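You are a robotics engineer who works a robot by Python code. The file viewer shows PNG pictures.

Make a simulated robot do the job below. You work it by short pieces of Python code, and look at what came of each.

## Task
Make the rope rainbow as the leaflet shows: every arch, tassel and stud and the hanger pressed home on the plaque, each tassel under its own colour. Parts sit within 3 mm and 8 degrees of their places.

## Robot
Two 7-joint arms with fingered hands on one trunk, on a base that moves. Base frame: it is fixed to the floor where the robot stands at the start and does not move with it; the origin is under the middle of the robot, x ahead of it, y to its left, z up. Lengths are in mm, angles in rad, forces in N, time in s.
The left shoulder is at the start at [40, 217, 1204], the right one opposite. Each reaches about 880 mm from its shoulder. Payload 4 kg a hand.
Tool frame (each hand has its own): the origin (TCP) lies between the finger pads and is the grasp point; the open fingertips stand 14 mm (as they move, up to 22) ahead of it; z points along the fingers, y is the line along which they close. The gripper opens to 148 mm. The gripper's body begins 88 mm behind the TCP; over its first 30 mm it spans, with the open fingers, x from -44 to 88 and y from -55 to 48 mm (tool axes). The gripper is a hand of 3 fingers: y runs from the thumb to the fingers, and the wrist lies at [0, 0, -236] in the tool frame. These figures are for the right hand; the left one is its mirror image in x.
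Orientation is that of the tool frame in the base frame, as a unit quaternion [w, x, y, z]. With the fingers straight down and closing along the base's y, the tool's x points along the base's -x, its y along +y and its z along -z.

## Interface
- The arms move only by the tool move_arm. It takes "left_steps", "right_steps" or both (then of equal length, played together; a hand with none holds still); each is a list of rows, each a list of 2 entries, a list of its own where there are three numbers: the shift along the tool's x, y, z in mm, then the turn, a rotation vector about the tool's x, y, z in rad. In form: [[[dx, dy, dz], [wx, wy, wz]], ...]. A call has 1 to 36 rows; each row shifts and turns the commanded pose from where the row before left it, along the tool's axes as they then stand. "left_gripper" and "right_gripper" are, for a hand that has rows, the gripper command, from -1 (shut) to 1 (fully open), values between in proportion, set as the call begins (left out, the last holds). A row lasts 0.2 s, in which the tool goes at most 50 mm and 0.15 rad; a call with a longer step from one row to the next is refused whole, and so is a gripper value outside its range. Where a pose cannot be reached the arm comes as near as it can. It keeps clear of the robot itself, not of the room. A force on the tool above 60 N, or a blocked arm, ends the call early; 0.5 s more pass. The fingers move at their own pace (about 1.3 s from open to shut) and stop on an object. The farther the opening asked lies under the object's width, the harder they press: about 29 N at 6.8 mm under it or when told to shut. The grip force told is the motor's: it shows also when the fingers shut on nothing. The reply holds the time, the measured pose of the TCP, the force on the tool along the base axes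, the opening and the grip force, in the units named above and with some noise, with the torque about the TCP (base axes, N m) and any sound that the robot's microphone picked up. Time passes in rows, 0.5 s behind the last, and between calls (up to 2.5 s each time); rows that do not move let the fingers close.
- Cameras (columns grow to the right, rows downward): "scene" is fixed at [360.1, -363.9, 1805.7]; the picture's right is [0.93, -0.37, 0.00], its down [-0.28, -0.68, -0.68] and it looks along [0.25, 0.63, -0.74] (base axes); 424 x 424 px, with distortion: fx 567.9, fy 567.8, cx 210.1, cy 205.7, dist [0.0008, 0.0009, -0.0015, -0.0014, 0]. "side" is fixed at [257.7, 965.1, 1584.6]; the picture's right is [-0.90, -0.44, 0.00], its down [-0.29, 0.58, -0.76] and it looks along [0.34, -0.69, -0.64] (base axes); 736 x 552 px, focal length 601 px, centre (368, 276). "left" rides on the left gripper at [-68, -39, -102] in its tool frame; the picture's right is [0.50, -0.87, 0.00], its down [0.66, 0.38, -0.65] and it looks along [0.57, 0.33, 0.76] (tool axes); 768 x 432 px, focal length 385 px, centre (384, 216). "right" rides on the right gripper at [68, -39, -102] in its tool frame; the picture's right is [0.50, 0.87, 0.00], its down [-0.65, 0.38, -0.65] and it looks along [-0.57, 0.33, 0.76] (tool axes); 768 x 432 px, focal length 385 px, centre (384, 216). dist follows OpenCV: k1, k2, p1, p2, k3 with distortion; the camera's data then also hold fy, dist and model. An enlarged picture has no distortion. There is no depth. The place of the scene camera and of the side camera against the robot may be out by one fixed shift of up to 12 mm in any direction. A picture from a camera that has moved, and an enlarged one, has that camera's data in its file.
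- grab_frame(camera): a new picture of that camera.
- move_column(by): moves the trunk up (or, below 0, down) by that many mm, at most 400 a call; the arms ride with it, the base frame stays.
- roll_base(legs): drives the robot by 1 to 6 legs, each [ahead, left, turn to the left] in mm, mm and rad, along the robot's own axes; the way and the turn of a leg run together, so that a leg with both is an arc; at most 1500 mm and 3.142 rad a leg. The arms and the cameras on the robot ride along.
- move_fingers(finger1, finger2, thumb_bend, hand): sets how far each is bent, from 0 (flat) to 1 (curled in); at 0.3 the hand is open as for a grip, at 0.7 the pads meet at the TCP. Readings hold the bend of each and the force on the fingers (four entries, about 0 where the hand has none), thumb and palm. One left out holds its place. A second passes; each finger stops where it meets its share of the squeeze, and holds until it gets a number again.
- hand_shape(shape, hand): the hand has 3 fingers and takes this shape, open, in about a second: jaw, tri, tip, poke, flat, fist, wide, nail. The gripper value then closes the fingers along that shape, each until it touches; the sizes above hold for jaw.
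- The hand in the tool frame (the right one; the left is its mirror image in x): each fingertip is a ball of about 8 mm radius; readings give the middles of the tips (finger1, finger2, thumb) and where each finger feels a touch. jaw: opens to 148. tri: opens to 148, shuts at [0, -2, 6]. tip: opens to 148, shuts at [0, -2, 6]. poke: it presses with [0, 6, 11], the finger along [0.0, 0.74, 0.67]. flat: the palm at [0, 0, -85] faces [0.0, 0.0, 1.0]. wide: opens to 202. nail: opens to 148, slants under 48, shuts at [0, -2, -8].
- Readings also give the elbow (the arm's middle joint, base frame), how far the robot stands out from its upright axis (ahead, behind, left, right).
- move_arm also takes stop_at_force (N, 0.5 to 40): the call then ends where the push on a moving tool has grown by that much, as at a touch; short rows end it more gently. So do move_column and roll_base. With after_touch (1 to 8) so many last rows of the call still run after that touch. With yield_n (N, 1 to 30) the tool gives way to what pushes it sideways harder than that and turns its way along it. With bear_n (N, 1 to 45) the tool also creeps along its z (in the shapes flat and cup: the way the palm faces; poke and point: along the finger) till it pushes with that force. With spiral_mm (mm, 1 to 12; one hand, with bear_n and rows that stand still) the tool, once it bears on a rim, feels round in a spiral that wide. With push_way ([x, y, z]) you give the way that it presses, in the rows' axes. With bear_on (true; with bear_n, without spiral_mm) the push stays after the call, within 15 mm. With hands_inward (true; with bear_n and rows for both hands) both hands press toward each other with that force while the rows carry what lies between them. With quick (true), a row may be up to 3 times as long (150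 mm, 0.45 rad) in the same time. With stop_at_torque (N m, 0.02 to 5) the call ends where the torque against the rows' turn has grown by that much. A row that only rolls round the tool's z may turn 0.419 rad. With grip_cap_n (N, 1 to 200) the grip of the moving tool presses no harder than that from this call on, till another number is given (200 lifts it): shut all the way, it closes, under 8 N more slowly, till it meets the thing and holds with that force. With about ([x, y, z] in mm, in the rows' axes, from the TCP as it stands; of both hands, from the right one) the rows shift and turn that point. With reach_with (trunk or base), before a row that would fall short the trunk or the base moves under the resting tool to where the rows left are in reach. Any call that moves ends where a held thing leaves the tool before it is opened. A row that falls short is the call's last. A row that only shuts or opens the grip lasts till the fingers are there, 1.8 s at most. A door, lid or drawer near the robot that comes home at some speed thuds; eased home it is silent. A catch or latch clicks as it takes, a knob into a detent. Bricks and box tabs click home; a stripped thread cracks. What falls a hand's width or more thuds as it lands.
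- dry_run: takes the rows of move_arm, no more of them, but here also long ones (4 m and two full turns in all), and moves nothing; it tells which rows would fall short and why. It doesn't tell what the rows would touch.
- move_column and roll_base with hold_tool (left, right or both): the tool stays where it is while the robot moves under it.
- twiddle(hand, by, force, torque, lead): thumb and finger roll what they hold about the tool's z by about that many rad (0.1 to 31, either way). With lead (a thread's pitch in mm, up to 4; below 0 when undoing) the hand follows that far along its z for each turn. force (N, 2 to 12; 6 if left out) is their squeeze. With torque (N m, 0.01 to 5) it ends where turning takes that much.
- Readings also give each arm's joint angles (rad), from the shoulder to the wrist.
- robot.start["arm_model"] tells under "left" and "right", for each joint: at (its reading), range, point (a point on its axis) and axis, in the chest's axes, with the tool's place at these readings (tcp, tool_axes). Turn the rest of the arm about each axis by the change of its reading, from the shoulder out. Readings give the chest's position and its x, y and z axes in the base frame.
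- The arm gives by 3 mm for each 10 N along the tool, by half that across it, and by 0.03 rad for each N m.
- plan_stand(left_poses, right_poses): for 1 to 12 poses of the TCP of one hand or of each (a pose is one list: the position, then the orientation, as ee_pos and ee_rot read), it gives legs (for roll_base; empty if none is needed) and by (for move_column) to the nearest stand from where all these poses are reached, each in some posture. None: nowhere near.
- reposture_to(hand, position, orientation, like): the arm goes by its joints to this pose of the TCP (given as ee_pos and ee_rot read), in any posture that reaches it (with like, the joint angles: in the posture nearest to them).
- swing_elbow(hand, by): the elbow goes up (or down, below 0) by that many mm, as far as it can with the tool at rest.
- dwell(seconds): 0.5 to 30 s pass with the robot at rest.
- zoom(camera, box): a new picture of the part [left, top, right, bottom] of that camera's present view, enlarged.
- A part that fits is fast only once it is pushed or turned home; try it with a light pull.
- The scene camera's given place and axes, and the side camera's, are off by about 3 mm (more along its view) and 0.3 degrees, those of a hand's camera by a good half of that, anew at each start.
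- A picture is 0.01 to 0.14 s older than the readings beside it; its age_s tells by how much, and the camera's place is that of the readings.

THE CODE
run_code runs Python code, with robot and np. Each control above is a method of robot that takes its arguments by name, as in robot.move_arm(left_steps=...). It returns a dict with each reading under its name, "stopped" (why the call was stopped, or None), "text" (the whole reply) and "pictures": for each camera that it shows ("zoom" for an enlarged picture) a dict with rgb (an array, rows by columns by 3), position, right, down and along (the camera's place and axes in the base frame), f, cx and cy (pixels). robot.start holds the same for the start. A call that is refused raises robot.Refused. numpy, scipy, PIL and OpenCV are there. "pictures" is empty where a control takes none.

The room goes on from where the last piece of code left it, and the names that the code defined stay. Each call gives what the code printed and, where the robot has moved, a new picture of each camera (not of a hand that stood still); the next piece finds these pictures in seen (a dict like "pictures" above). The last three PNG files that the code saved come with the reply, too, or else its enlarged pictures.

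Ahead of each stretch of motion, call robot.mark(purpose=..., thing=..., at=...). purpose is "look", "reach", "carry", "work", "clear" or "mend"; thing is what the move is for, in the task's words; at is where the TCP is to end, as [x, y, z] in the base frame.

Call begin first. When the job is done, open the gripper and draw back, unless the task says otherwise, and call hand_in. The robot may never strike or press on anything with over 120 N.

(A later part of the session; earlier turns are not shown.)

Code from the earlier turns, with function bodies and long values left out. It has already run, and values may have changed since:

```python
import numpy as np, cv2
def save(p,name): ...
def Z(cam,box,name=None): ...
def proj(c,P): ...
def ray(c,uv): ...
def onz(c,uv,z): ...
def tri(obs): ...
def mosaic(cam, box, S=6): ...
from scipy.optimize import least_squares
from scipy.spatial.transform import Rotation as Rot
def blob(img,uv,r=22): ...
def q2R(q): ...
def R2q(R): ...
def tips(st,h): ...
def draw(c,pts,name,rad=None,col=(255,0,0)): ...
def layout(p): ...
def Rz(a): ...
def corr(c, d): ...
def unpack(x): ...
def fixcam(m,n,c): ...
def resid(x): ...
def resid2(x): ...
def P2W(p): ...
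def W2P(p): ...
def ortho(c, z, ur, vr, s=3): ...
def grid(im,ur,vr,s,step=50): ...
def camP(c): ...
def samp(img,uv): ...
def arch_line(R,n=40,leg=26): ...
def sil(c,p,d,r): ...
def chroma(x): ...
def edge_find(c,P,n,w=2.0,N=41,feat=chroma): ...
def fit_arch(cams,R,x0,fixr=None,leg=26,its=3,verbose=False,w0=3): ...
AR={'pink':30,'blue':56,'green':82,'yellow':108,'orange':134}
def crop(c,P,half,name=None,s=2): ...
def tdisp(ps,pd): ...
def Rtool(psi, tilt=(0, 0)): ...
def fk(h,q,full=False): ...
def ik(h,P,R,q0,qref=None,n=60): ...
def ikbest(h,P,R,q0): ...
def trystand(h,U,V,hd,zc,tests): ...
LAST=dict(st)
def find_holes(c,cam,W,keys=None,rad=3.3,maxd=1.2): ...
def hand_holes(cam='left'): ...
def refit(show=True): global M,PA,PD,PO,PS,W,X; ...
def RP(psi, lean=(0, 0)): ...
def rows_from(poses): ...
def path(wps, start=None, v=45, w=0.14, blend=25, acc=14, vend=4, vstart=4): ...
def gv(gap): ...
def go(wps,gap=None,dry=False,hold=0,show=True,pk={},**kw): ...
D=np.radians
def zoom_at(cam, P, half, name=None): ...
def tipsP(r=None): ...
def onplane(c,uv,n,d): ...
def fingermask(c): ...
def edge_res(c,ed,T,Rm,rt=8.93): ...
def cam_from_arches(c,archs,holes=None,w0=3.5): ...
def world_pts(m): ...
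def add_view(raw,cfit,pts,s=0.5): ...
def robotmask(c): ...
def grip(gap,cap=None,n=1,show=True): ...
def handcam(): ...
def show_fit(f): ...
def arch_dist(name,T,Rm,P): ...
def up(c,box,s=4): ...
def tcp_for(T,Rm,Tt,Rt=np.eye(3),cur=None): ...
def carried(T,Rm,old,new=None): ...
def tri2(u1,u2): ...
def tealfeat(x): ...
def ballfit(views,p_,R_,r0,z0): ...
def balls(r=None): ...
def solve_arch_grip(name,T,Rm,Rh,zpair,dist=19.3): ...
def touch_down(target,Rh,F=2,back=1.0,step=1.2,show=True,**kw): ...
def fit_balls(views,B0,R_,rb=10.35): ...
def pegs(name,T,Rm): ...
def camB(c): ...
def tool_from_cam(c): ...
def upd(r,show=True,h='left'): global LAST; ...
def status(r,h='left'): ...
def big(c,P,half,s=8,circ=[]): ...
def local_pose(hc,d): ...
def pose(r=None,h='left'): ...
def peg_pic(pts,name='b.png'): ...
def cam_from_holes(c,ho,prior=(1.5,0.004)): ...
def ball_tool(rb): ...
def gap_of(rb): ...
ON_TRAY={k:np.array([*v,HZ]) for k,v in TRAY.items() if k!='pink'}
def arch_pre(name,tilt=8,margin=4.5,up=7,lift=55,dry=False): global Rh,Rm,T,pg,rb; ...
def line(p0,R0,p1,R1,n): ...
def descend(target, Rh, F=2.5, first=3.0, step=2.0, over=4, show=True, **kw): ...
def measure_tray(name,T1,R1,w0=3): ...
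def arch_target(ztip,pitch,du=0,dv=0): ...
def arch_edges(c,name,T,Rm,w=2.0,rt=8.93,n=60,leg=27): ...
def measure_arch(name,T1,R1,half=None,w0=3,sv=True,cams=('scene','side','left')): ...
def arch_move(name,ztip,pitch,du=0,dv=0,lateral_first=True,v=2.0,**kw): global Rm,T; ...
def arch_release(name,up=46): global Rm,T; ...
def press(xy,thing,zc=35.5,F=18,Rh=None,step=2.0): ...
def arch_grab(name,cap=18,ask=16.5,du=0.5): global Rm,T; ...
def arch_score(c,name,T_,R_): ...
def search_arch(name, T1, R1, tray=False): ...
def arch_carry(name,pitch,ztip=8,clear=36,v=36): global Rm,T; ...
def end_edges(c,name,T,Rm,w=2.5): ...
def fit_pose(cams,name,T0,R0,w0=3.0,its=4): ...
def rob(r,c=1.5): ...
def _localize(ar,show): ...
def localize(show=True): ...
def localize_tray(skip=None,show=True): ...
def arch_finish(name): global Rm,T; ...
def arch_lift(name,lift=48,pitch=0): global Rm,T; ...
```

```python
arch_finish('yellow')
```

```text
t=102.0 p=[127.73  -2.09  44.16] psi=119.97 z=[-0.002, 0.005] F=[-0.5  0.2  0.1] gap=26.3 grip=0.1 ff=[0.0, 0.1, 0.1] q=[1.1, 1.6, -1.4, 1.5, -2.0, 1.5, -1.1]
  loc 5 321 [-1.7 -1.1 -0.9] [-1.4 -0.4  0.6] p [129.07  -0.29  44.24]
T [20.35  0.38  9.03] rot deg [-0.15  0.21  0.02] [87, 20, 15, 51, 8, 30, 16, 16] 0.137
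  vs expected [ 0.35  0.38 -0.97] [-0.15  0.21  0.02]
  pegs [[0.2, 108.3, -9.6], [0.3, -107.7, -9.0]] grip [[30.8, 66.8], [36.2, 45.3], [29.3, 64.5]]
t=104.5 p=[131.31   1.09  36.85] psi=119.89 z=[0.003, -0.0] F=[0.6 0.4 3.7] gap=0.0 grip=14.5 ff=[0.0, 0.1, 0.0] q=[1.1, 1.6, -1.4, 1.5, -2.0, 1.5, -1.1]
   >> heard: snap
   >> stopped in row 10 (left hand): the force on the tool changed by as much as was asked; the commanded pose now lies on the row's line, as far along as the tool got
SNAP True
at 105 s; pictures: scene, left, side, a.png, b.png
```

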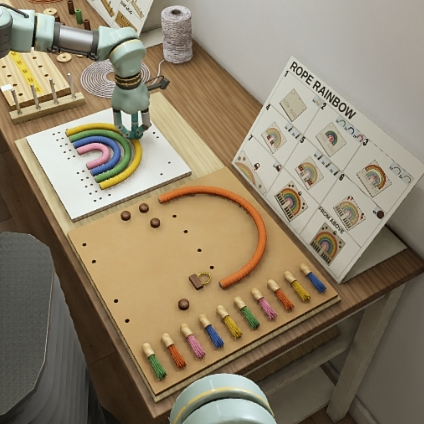

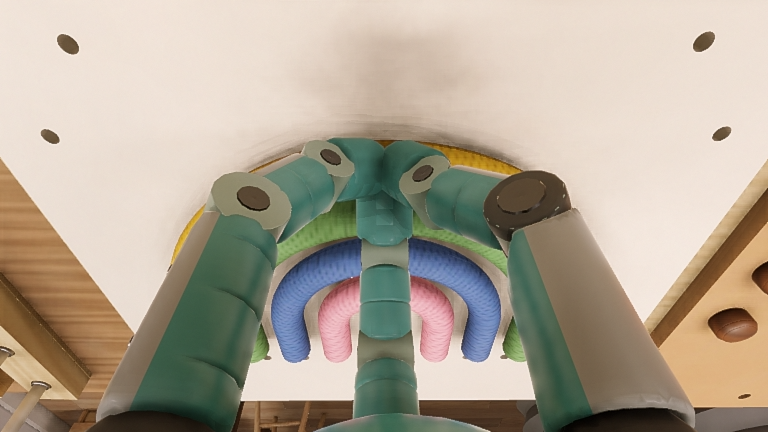

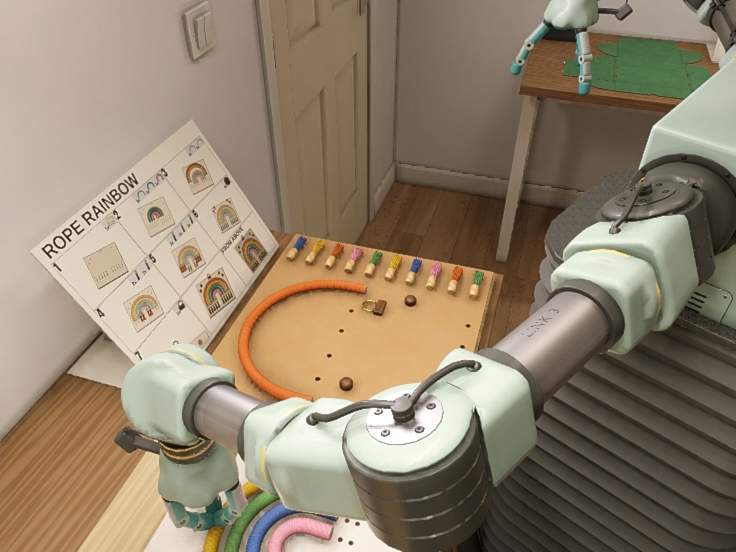

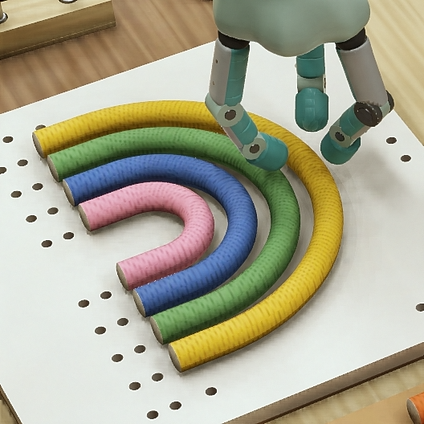

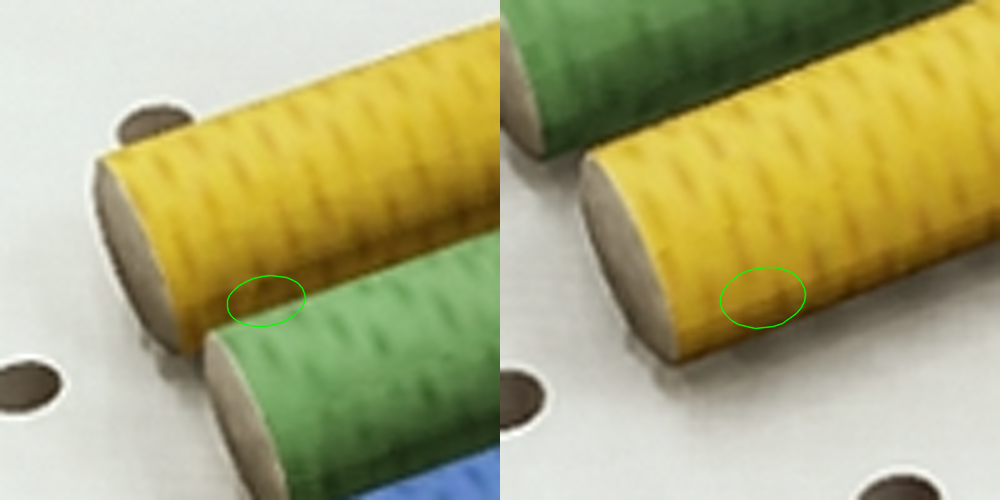

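```python
def solve_arch_grip(name,T,Rm,Rh,zpair,dist=17.3):
    single=int(np.argmin((ball_tool(20)@Rh.T)[:,0]));pair=[i for i in range(3) if i!=single]
    def rs(x):
        B=x[:3]+ball_tool(x[3])@Rh.T;a=arch_dist(name,T,Rm,B)
        return np.r_[a[:,2]-dist,B[pair,2].mean()-zpair]
    s=least_squares(rs,np.r_[T+Rm@[AR[name]+4,0,0]+[0,0,12],24]);B=s.x[:3]+ball_tool(s.x[3])@Rh.T
    return s.x[:3],s.x[3],B
name='orange';T,Rm=ON_TRAY[name].copy(),np.eye(3)
Rh=RP(D(240),(0,D(3)));Rv=RP(D(240))
pg,rb,B=solve_arch_grip(name,T,Rm,Rh,5.5);print(pg,rb,B)
p,R=pose()
robot.mark(purpose='reach',thing='orange arch',at=P2W(pg).tolist())
wps=[(np.r_[p[:2]+[0,-6],60],R),(np.array([195,-230,85]),RP(D(200))),(pg+[-4,4,46],Rh),(pg+[0,0,13],Rh,14)]
pk=dict(v=45,acc=11,vend=3,blend=20)
r=go(wps,dry=True,pk=pk)
if 'every row is in reach' in r['text']:
    r=go(wps,gap=gap_of(rb+4.5),pk=pk);localize_tray();print('err',pose()[0]-pg-[0,0,13]);print(arch_dist(name,T,Rm,balls()))
```

```text
[ 259.48 -347.     15.87] 22.23678849596086 [[ 236.76 -347.      7.25]
 [ 270.07 -366.26    5.5 ]
 [ 270.07 -327.74    5.5 ]]
21 every row is in reach
left fingertips at the last pose, as now bent (base frame): [[771.0, 381.0, 864.0], [782.0, 377.0, 864.0], [780.0, 388.0, 864.0]]
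t=109.8 p=[ 260.94 -351.01   28.  ] psi=-120.11 z=[-0.051, 0.001] F=[0.5 0.2 0.1] gap=30.3 grip=0.1 ff=[0.1, 0.0, 0.0] q=[1.2, 0.7, -1.2, 1.1, -2.5, 2.0, 1.2]
  loc 0 37 [ 0.1 -2.3 -0.6] [ 0.9 -0.3  0.5] p [ 259.81 -349.01   26.96]
err [ 0.33 -2.01 -1.91]
[[-21.4   13.1   25.09  31.47]
 [ 20.35  11.61  23.43  29.7 ]
 [ 19.69  10.91  22.51  28.99]]
at 110 s; pictures: scene, left, side
```

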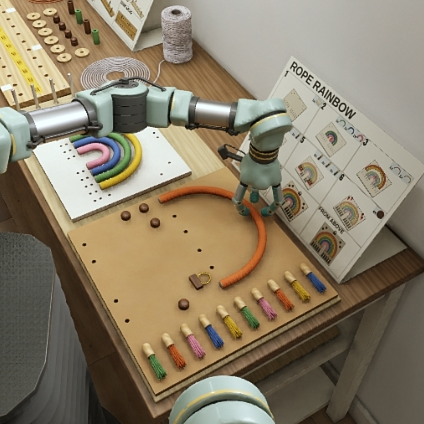

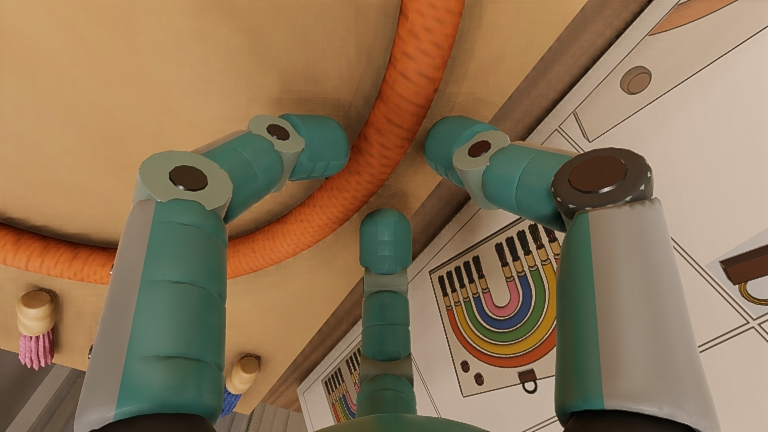

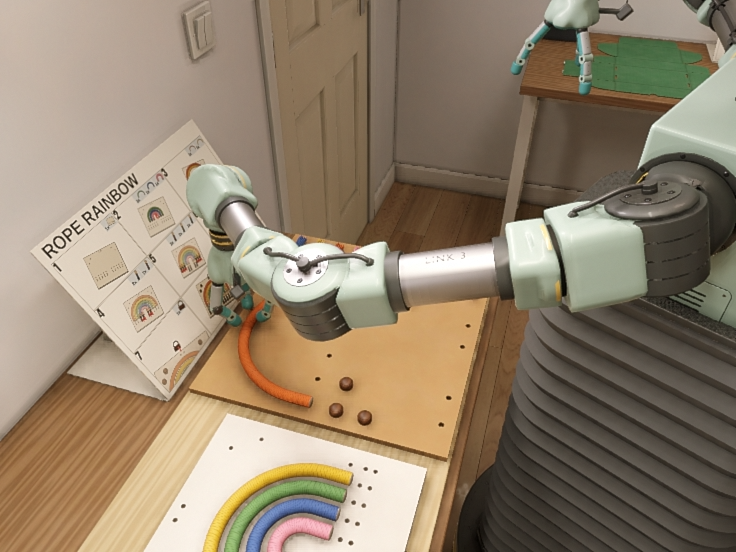

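```python
arch_grab('orange',cap=24,ask=12,du=0.3)
if LAST['left_grip_force']>10: arch_lift('orange',52,9)
```

```text
t=112.0 p=[ 260.78 -349.84   16.77] psi=-120.10 z=[-0.053, 0.004] F=[-0.1 -0.8  0.7] gap=31.0 grip=0.1 ff=[0.0, 0.6, 0.6] q=[1.2, 0.7, -1.2, 1.1, -2.5, 2.0, 1.2]
   >> stopped in row 8 (left hand): the force on the tool changed by as much as was asked; the commanded pose now lies on the row's line, as far along as the tool got
  loc 0 39 [ 0.7 -2.3 -1.1] [ 0.8 -0.2  0.7] p [ 260.06 -347.3    16.07]
[[-21.2, 2.2, 21.3, 6.1], [20.3, 0.6, 20.3, 1.8], [20.2, 0.0, 20.2, 0.1]]
t=112.8 p=[ 260.37 -349.26   16.32] psi=-120.07 z=[-0.054, 0.004] F=[ 0.1 -0.1  1.6] gap=18.9 grip=23.7 ff=[8.1, 4.2, 4.8] q=[1.2, 0.7, -1.2, 1.1, -2.5, 2.0, 1.2]
[[-16.0, 10.3, 6.6], [12.7, 5.5, 5.5], [0.2, -16.3, 4.6]]
  loc 0 0 [0. 0. 0.] [0. 0. 0.] p [ 260.37 -349.26   16.32]
T [ 120.59 -347.13    6.59] rot deg [-0.15  0.25 -0.09] [82, 67, 35, 31, 19] 0.152
  grip [[-17.0, 1.4, 17.1, 4.6], [16.0, 0.8, 16.0, 2.8], [16.0, 1.9, 16.2, 6.6]]
t=114.9 p=[ 261.91 -346.75   68.72] psi=-119.29 z=[-0.203, -0.003] F=[-0.4 -0.2  0.3] gap=19.9 grip=24.5 ff=[21.0, 14.9, 12.8] q=[1.4, 0.6, -1.3, 0.8, -2.4, 2.2, 0.9]
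  loc 0 0 [0. 0. 0.] [0. 0. 0.] p [ 261.91 -346.75   68.72]
T [ 119.27 -341.17   52.71] rot deg [-0.7  -3.91 -2.1 ] [106, 72, 29, 32, 31, 29, 18, 18, 15] 0.161
  vs expected [ -2.98   4.2  -27.33] [ -0.36 -12.8   -2.25]
  pegs [[105.5, -206.8, 31.5], [95.6, -474.6, 34.5]] grip [[16.5, 11.6], [16.5, 0.1], [14.9, -4.6]]
at 115 s; pictures: scene, left, side, a.png
```

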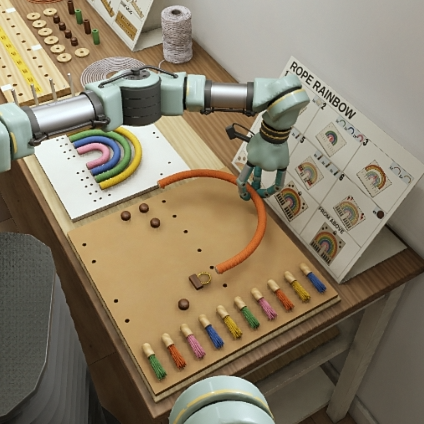

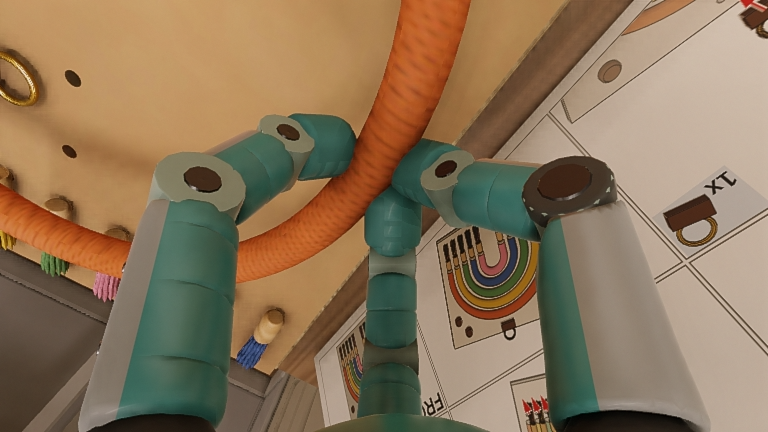

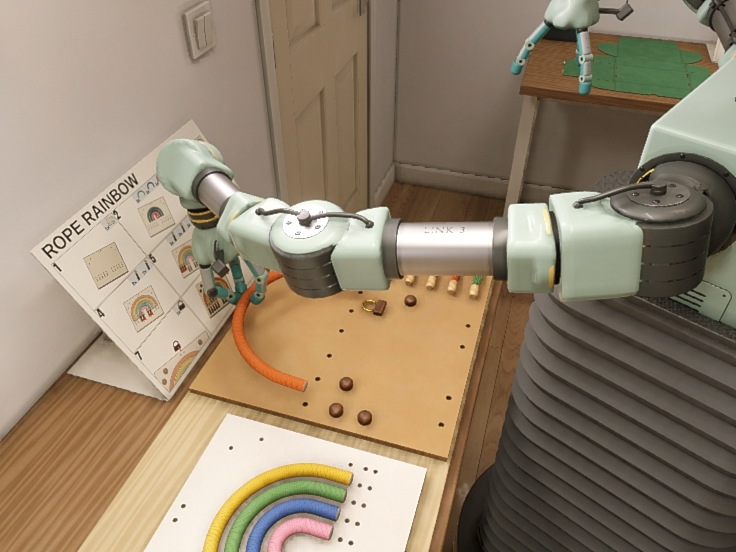

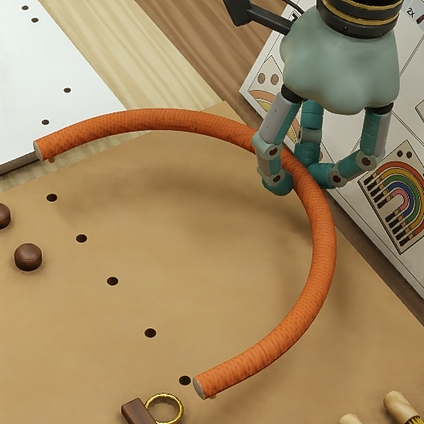

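```python
arch_carry('orange',4.0,ztip=10,clear=48,v=34)
```

```text
18 every row is in reach
left fingertips at the last pose, as now bent (base frame): [[609.0, 711.0, 886.0], [635.0, 710.0, 885.0], [632.0, 723.0, 884.0]]
t=119.7 p=[163.16   0.93  45.09] psi=-117.31 z=[-0.209, 0.004] F=[ 0.1 -0.4 -1. ] gap=19.4 grip=24.2 ff=[23.5, 17.0, 18.8] q=[1.1, 1.4, -1.3, 1.1, -2.2, 1.9, 0.6]
  loc 1 175 [ 0.9 -1.1 -1.2] [-0.6  0.5  1.4] p [163.2    2.78  45.32]
T [20.47 13.62 27.88] rot deg [-2.83 -4.8  -4.09] [27, 17, 24, 4, 24, 14, 11] 0.115
  vs expected [ 0.09  9.7  -2.1 ] [-2.84 -1.13 -3.93]
  pegs [[11.9, 147.5, 1.6], [-7.7, -119.5, 14.1]] grip [[16.0, 6.7], [15.8, -2.3], [14.6, -6.8]]
at 120 s; pictures: scene, left, side, a.png, b.png
```

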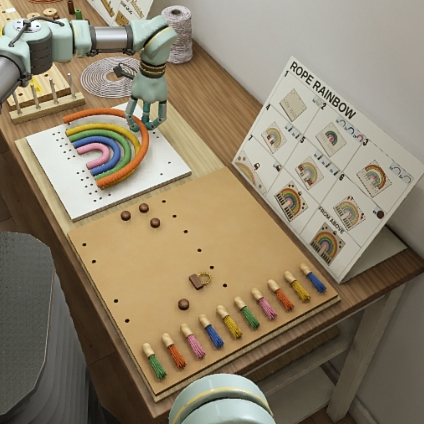

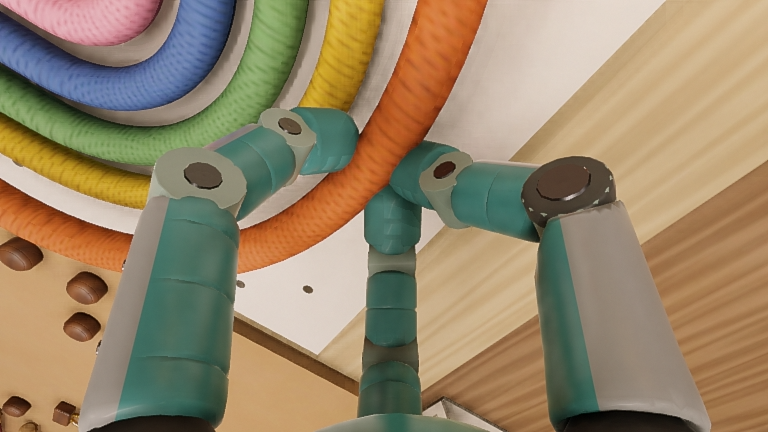

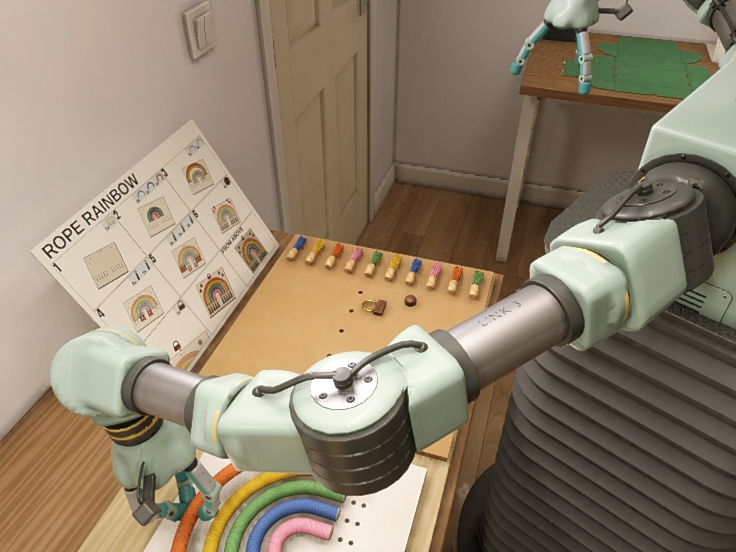

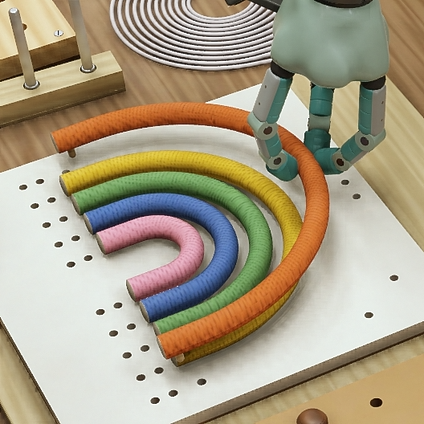

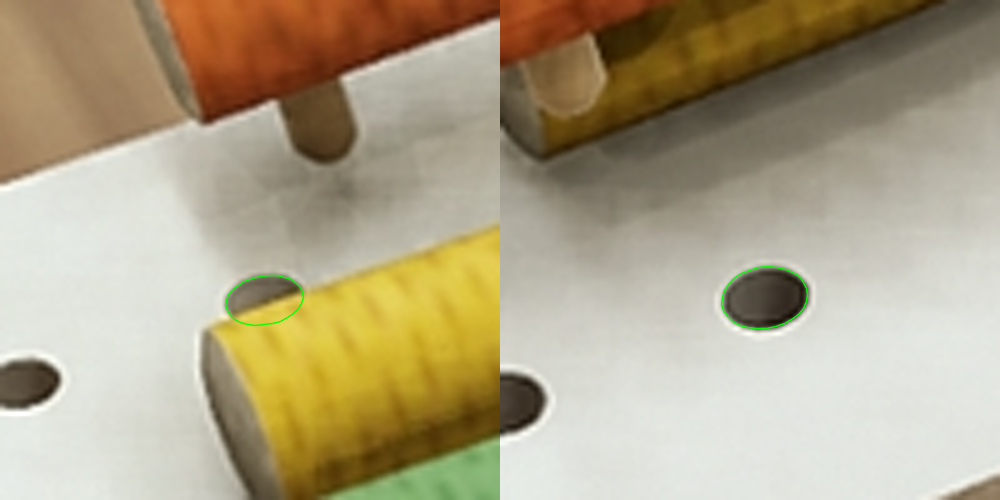

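```python
T,Rm=measure_arch('orange',T,Rm,sv=False)
old=pose();Tt,Rt_=arch_target(7,4.0);Rt_=Rot.from_rotvec([D(-1.0),0,0]).as_matrix()@Rt_
pt,Rt=tcp_for(T,Rm,Tt,Rt_);print(pt-old[0])
r=go([(pt,Rt)],pk=dict(v=3,w=0.02,acc=4,vend=2,vstart=2))
localize(False);T1,R1=carried(T,Rm,old);T,Rm=search_arch('orange',T1,R1);peg_pic([(0,134),(0,-134)])
```

```text
loc 1 175 [ 0.9 -1.1 -1.2] [-0.5  0.4  1.2] p [163.2    2.78  45.33]
T [20.43 13.51 28.17] rot deg [-2.71 -4.7  -4.09] [28, 16, 3, 25, 23, 13, 11] 0.102
  vs expected [-0.04 -0.11  0.29] [ 0.13  0.1  -0.  ]
  pegs [[11.8, 147.5, 2.3], [-7.8, -119.5, 14.1]] grip [[16.0, 6.5], [15.8, -2.3], [14.6, -6.8]]
[-1.14 -3.52 -3.42]
t=121.1 p=[160.12  -5.26  40.74] psi=-113.28 z=[-0.218, 0.014] F=[ 0.1 -0.6  0.1] gap=19.2 grip=23.8 ff=[23.7, 16.9, 18.9] q=[1.1, 1.4, -1.3, 1.1, -2.2, 1.9, 0.7]
  loc 1 157 [ 1.8 -0.8 -1.9] [-0.4  0.9  1.2] p [160.85  -2.69  41.58]
T [17.53  1.48 25.43] rot deg [-1.35 -4.43 -1.19] [45, 16, 25, 23, 24, 15, 11] 0.133
  vs expected [-0.01  2.89 -0.45] [-0.22 -0.23 -1.01]
  pegs [[1.9, 135.4, 2.5], [-3.9, -132.5, 8.6]] grip [[16.0, 6.3], [15.3, 1.4], [14.5, -7.3]]
at 121 s; pictures: scene, left, side, a.png, b.png
```

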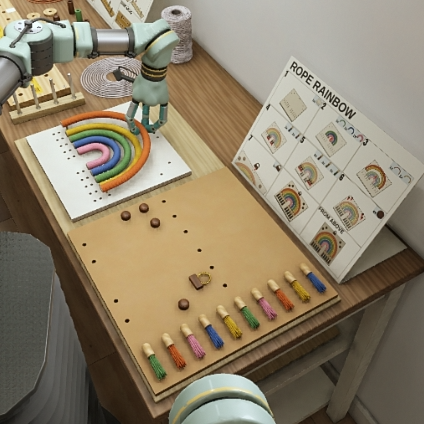

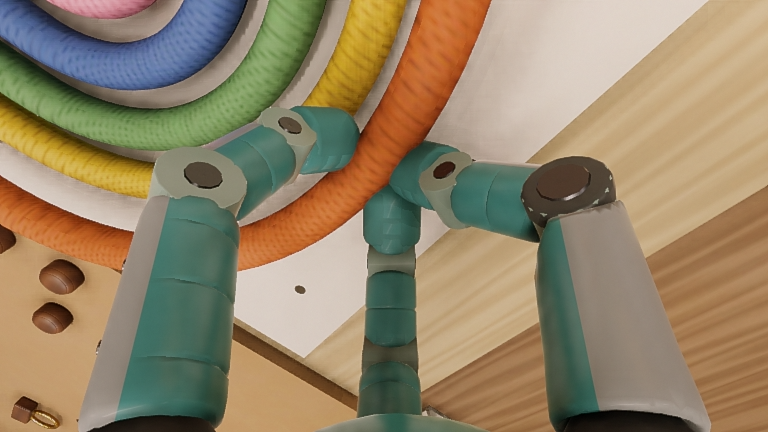

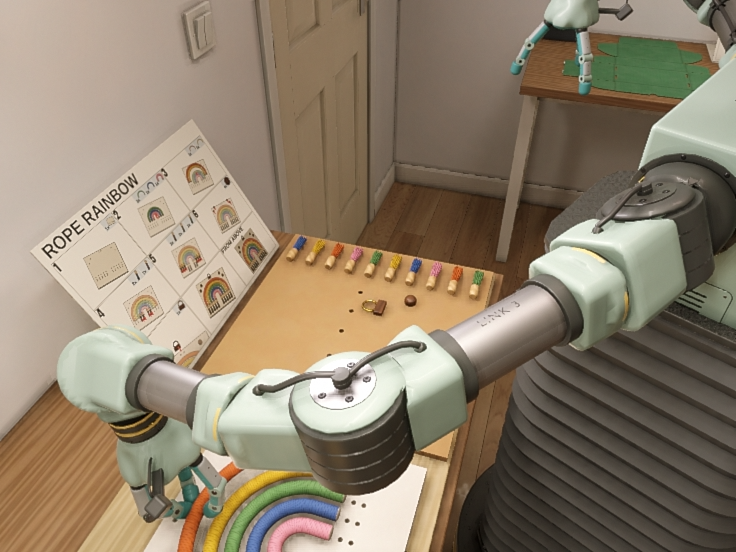

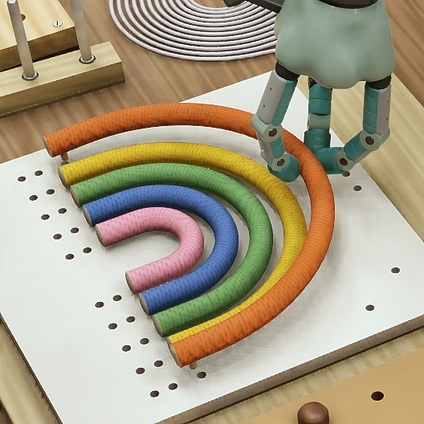

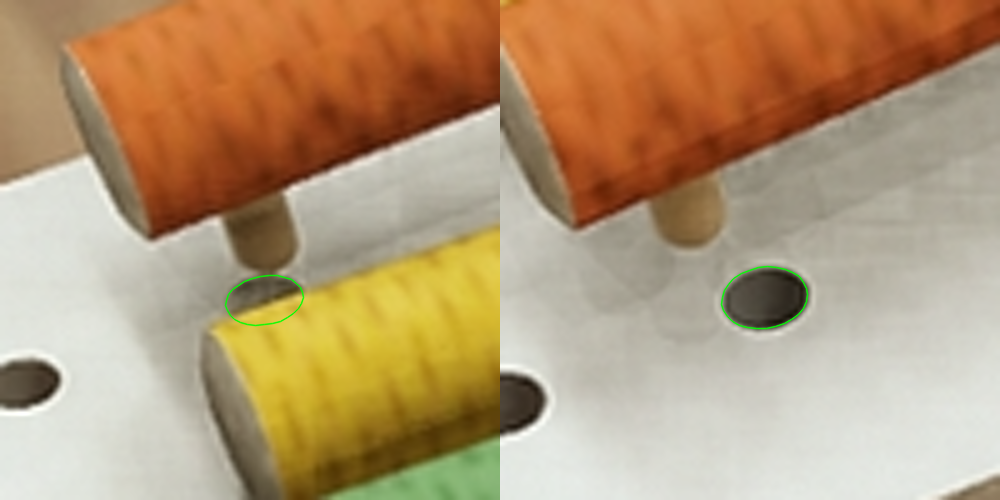

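```python
arch_move('orange',-2.5,4.4,du=0.5,v=3,hold=1)
```

```text
move [ 1.57  1.26 -8.19] [1.31 0.03 1.24]
t=122.4 p=[161.62  -4.85  33.22] psi=-111.59 z=[-0.223, 0.03] F=[-1.   0.7 -0.4] gap=19.2 grip=23.8 ff=[22.2, 16.8, 17.8] q=[1.1, 1.3, -1.3, 1.1, -2.2, 1.9, 0.8]
  loc 1 135 [ 1.8 -1.3 -1.4] [-0.4  1.1  1.4] p [162.08  -2.19  33.5 ]
T [ 19.22 -13.12  22.56] rot deg [ 1.74 -1.93  4.97] [52, 18, 22, 23, 24, 14, 10] 0.157
  vs expected [  0.59 -11.36   4.64] [1.53 2.3  4.64]
  pegs [[-11.8, 119.2, 7.4], [11.6, -147.7, -0.4]] grip [[16.3, 11.8], [15.8, 0.5], [15.0, -4.0]]
at 122 s; pictures: scene, left, side, a.png, b.png
```

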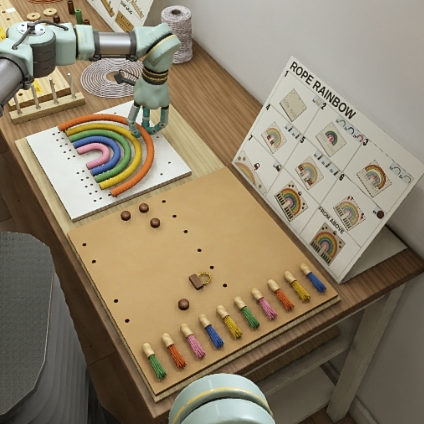

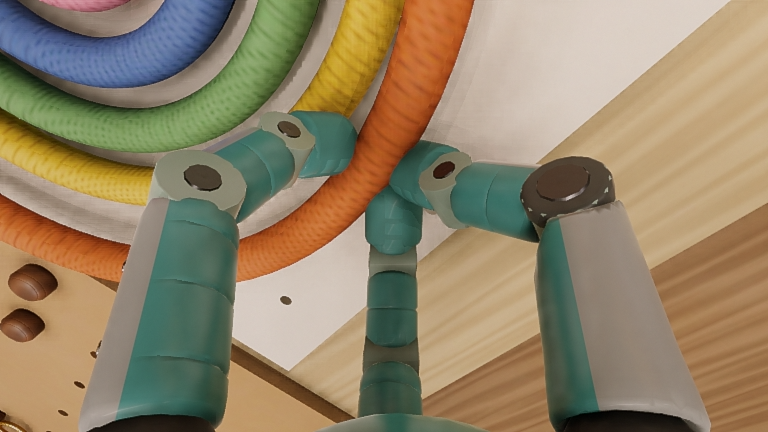

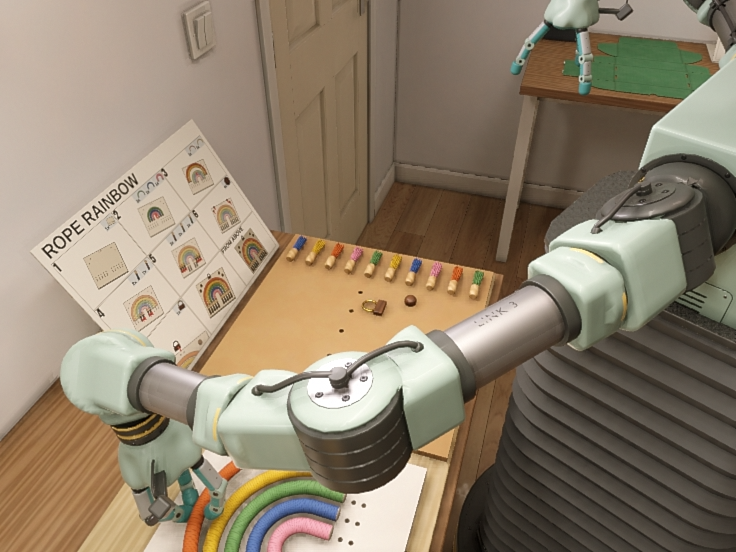

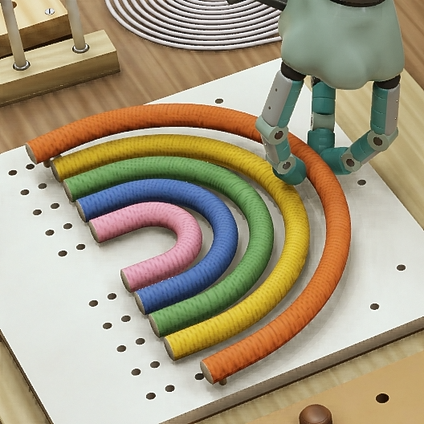

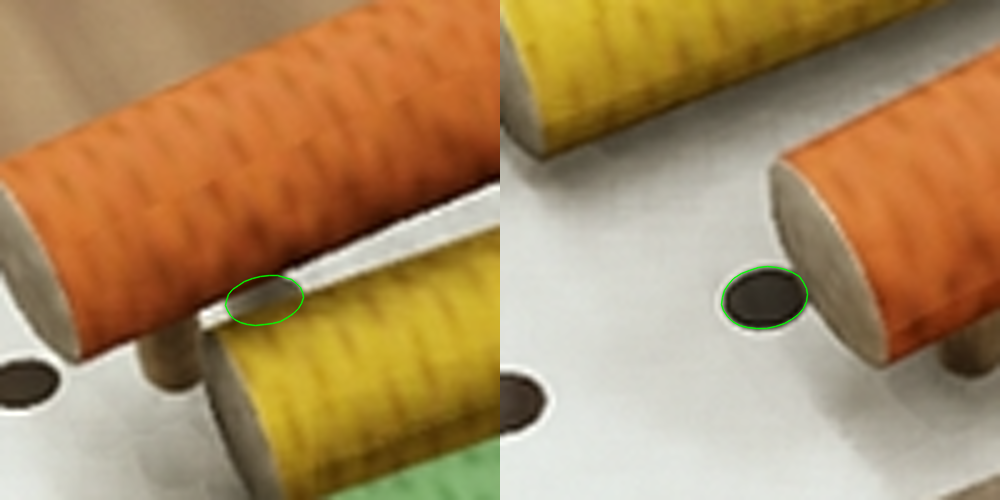

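```python
def arch_move2(name,zl,zr,pitch,du=0,dv=0,yaw=0,v=2.5,wps_z=None,**kw):
    global T,Rm
    old=pose();Rt_=Rz(D(yaw))@Rot.from_rotvec([np.arcsin((zl-zr)/(2*AR[name])),0,0]).as_matrix()@Rot.from_rotvec([0,-D(pitch),0]).as_matrix()
    Tt=np.array([du,dv,(zl+zr)/2])-Rt_@[-20,0,-18.4]
    pt,Rt=tcp_for(T,Rm,Tt,Rt_);wps=[(pt,Rt)]
    if wps_z: wps=[(pt+[0,0,wps_z],Rt)]+wps
    print('move',pt-old[0],np.degrees(Rot.from_matrix(Rt@old[1].T).as_rotvec()))
    r=go(wps,pk=dict(v=v,w=0.017,acc=5,vend=2,vstart=2,blend=0.5),**kw)
    localize(False);T1,R1=carried(T,Rm,old)
    T,Rm=search_arch(name,T1,R1);peg_pic([(0,AR[name]),(0,-AR[name])])
arch_move2('orange',5,-1.5,3.2,hold=1)
```

```text
move [-0.13  0.13  1.68] [-0.22 -1.21 -5.03]
t=124.0 p=[161.67  -2.9   35.08] psi=-116.59 z=[-0.2, 0.037] F=[ 0.6  0.2 -0.7] gap=19.4 grip=24.0 ff=[22.3, 18.2, 18.3] q=[1.1, 1.4, -1.3, 1.2, -2.2, 1.9, 0.7]
  loc 1 156 [ 0.9 -1.9 -1. ] [-0.   0.9  1.4] p [161.29  -0.56  34.78]
T [18.34  1.15 18.71] rot deg [ 0.   -4.36 -0.06] [48, 18, 24, 24, 27, 14, 11] 0.148
  vs expected [ 0.09  0.44 -2.36] [-0.96 -1.26 -0.16]
  pegs [[-0.1, 135.2, -1.1], [-0.3, -132.8, -1.2]] grip [[16.2, 11.2], [15.9, -3.2], [15.0, -6.7]]
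at 124 s; pictures: scene, left, side, a.png, b.png
```

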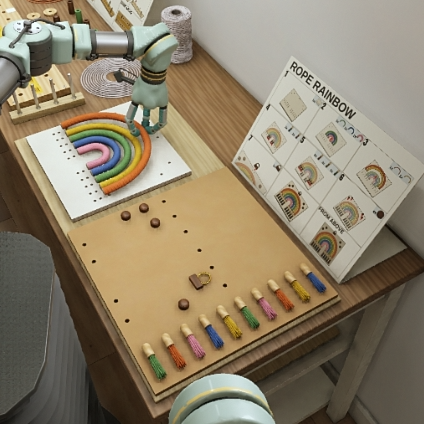

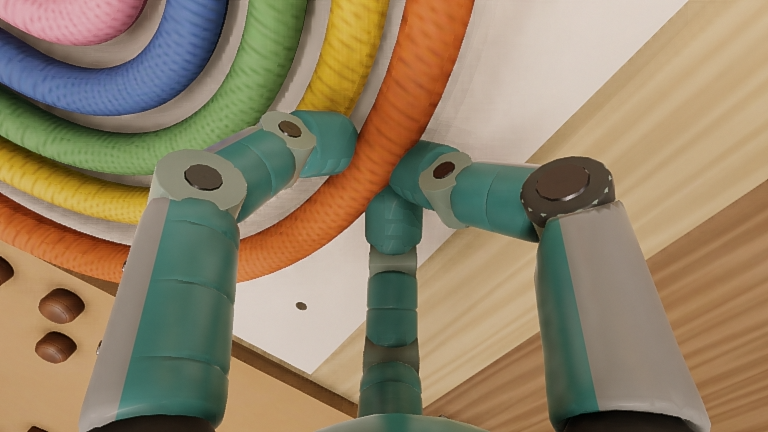

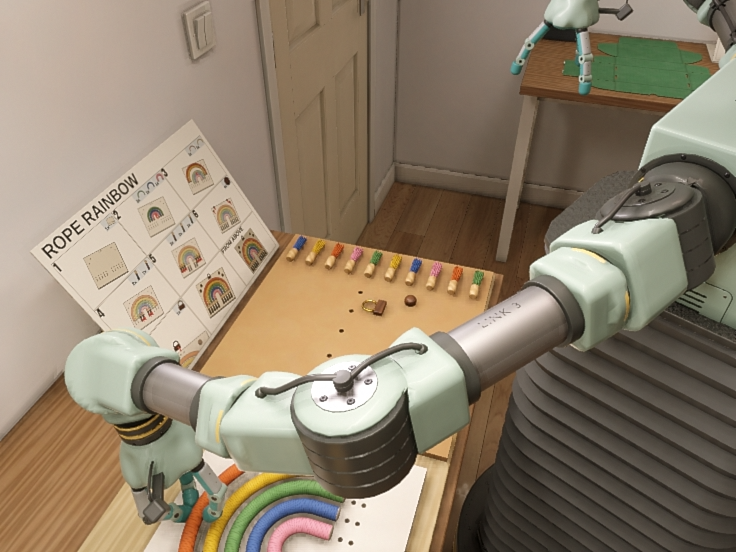

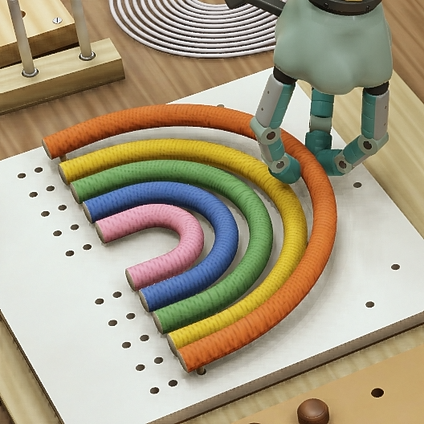

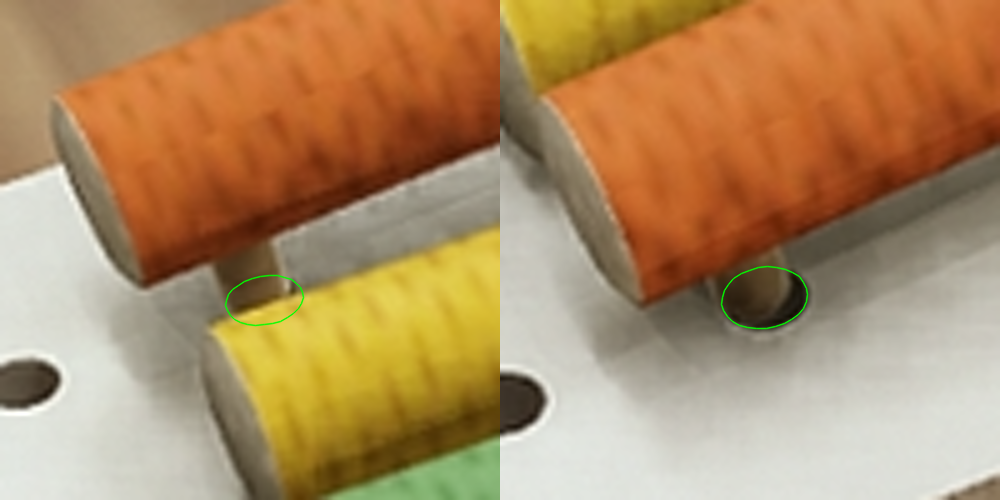

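```python
arch_move2('orange',-4.5,-4.5,4.9,du=0.3,dv=-0.2,v=1.5,wps_z=1.6,hold=1)
```

```text
move [ 0.16 -1.21 -1.81] [-0.01 -0.54  0.06]
t=124.9 p=[162.58  -4.83  33.97] psi=-116.95 z=[-0.19, 0.042] F=[-1.1  0.1 -0.6] gap=19.4 grip=23.4 ff=[22.4, 17.9, 18.2] q=[1.1, 1.4, -1.3, 1.2, -2.2, 1.9, 0.7]
  loc 1 154 [ 0.8 -1.9 -1. ] [0.2 0.4 1.4] p [162.08  -2.56  33.65]
T [19.19  0.03 18.44] rot deg [ 0.14 -3.96 -0.28] [48, 18, 25, 26, 24, 14, 11] 0.134
  vs expected [-0.15 -0.08  2.3 ] [-0.07  1.    0.14]
  pegs [[1.2, 134.2, -0.9], [-0.1, -133.8, -1.7]] grip [[16.2, 10.1], [15.8, -2.3], [15.0, -5.8]]
at 125 s; pictures: scene, side, a.png, b.png
```

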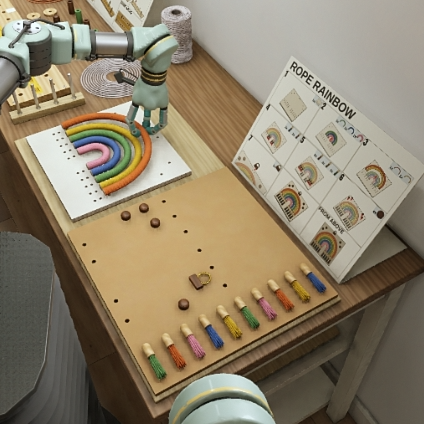

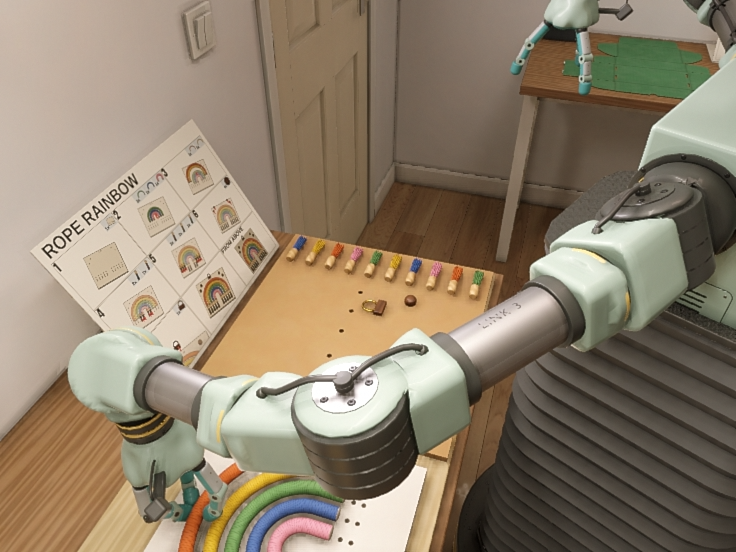

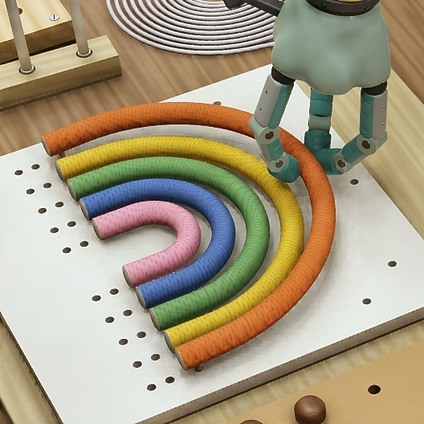

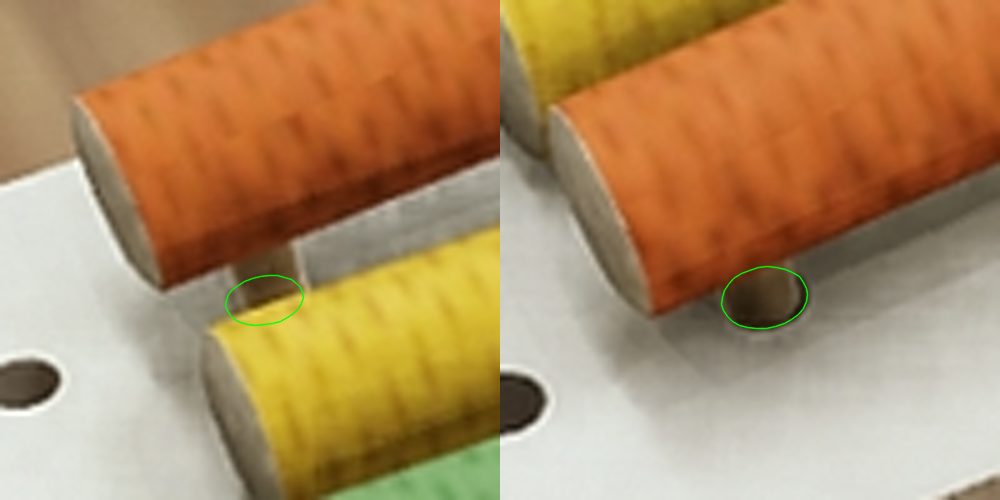

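```python
arch_finish('orange')
```

```text
t=126.2 p=[156.75  -0.56  43.82] psi=-119.82 z=[0.001, 0.001] F=[ 3.1  0.2 -0.3] gap=26.2 grip=0.0 ff=[0.1, 1.0, 1.7] q=[1.0, 1.5, -1.2, 1.4, -2.0, 1.6, 0.9]
  loc 1 153 [ 0.1 -1.2 -1.6] [-1.2 -0.4  2.3] p [155.88   1.03  44.38]
T [18.74  0.45 10.06] rot deg [ -1.48 -10.07  -0.17] [69, 16, 15, 24, 30, 23, 13, 12] 0.195
  vs expected [-1.26  0.45  0.06] [ -1.48 -10.07  -0.17]
  pegs [[3.0, 133.9, -15.0], [1.6, -134.0, -8.1]] grip [[20.9, 13.7], [17.3, 11.8], [15.5, 9.3]]
at 126 s; pictures: scene, left, side, a.png, b.png
```

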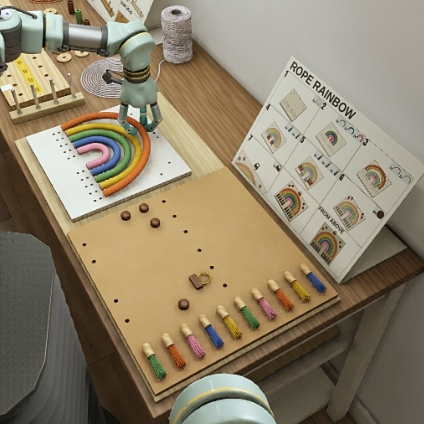

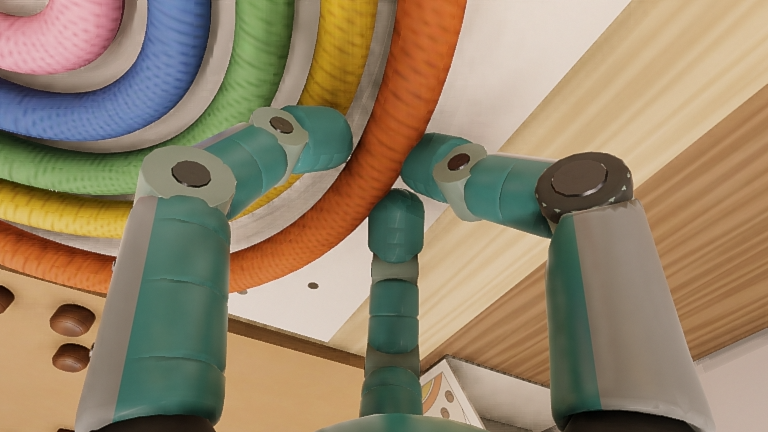

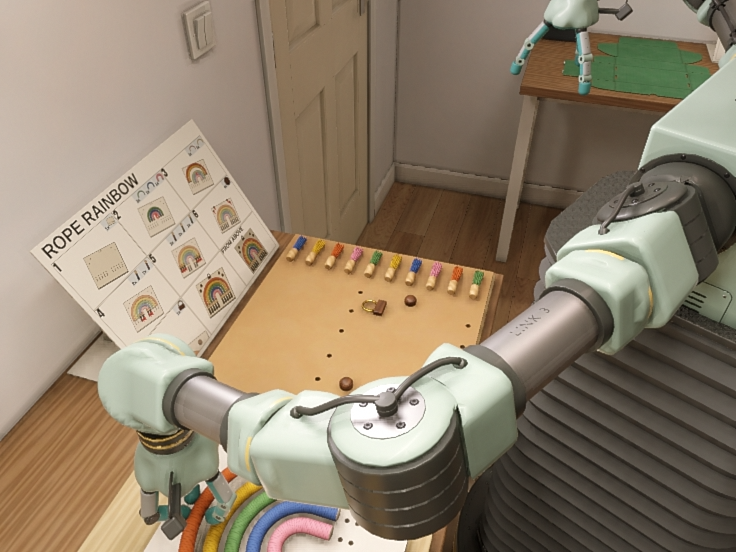

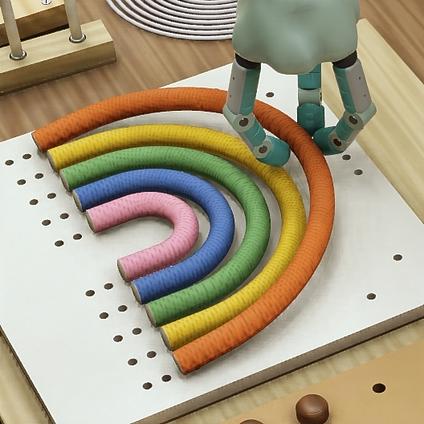

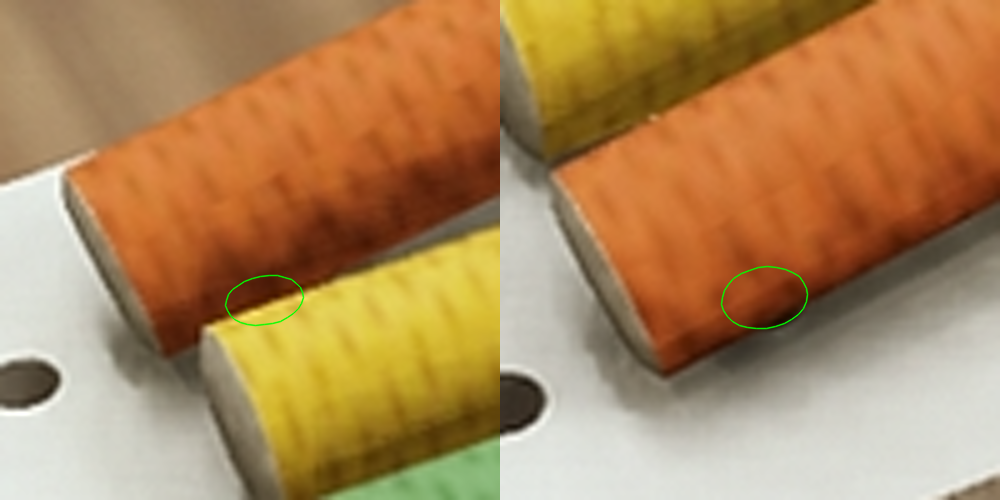

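```python
p,R=pose()
robot.mark(purpose='clear',thing='orange arch',at=P2W([158,0,40]).tolist())
r=go([(np.array([157.5,0,39.5]),Rv)],gap=35,pk=dict(v=3,acc=3,vend=2,vstart=2))
T,Rm=measure_arch('orange',np.array([20,0,9.3]),np.eye(3),w0=3);print(balls())
```

```text
t=127.2 p=[157.08  -2.32  38.17] psi=-119.75 z=[-0.0, -0.0] F=[-1.   0.2  0.1] gap=34.3 grip=0.1 ff=[0.0, 0.0, 0.0] q=[1.0, 1.5, -1.2, 1.4, -2.0, 1.5, 0.9]
  loc 3 147 [ 0.5 -1.3 -1.8] [-1.2  0.2  0.6] p [156.49  -0.29  38.79]
T [19.9   0.38  8.52] rot deg [-0.3   0.09 -0.01] [66, 18, 29, 37, 21, 12, 11] 0.144
  vs expected [-0.1   0.38 -0.78] [-0.3   0.09 -0.01]
  pegs [[-0.1, 134.3, -10.5], [-0.2, -133.7, -9.2]] grip [[33.4, 39.2], [27.9, 47.3], [28.2, 48.3]]
[[128.08  -0.12  29.47]
 [170.68 -25.17  28.93]
 [170.74  24.61  29.18]]
at 127 s; pictures: scene, left, side, a.png
```

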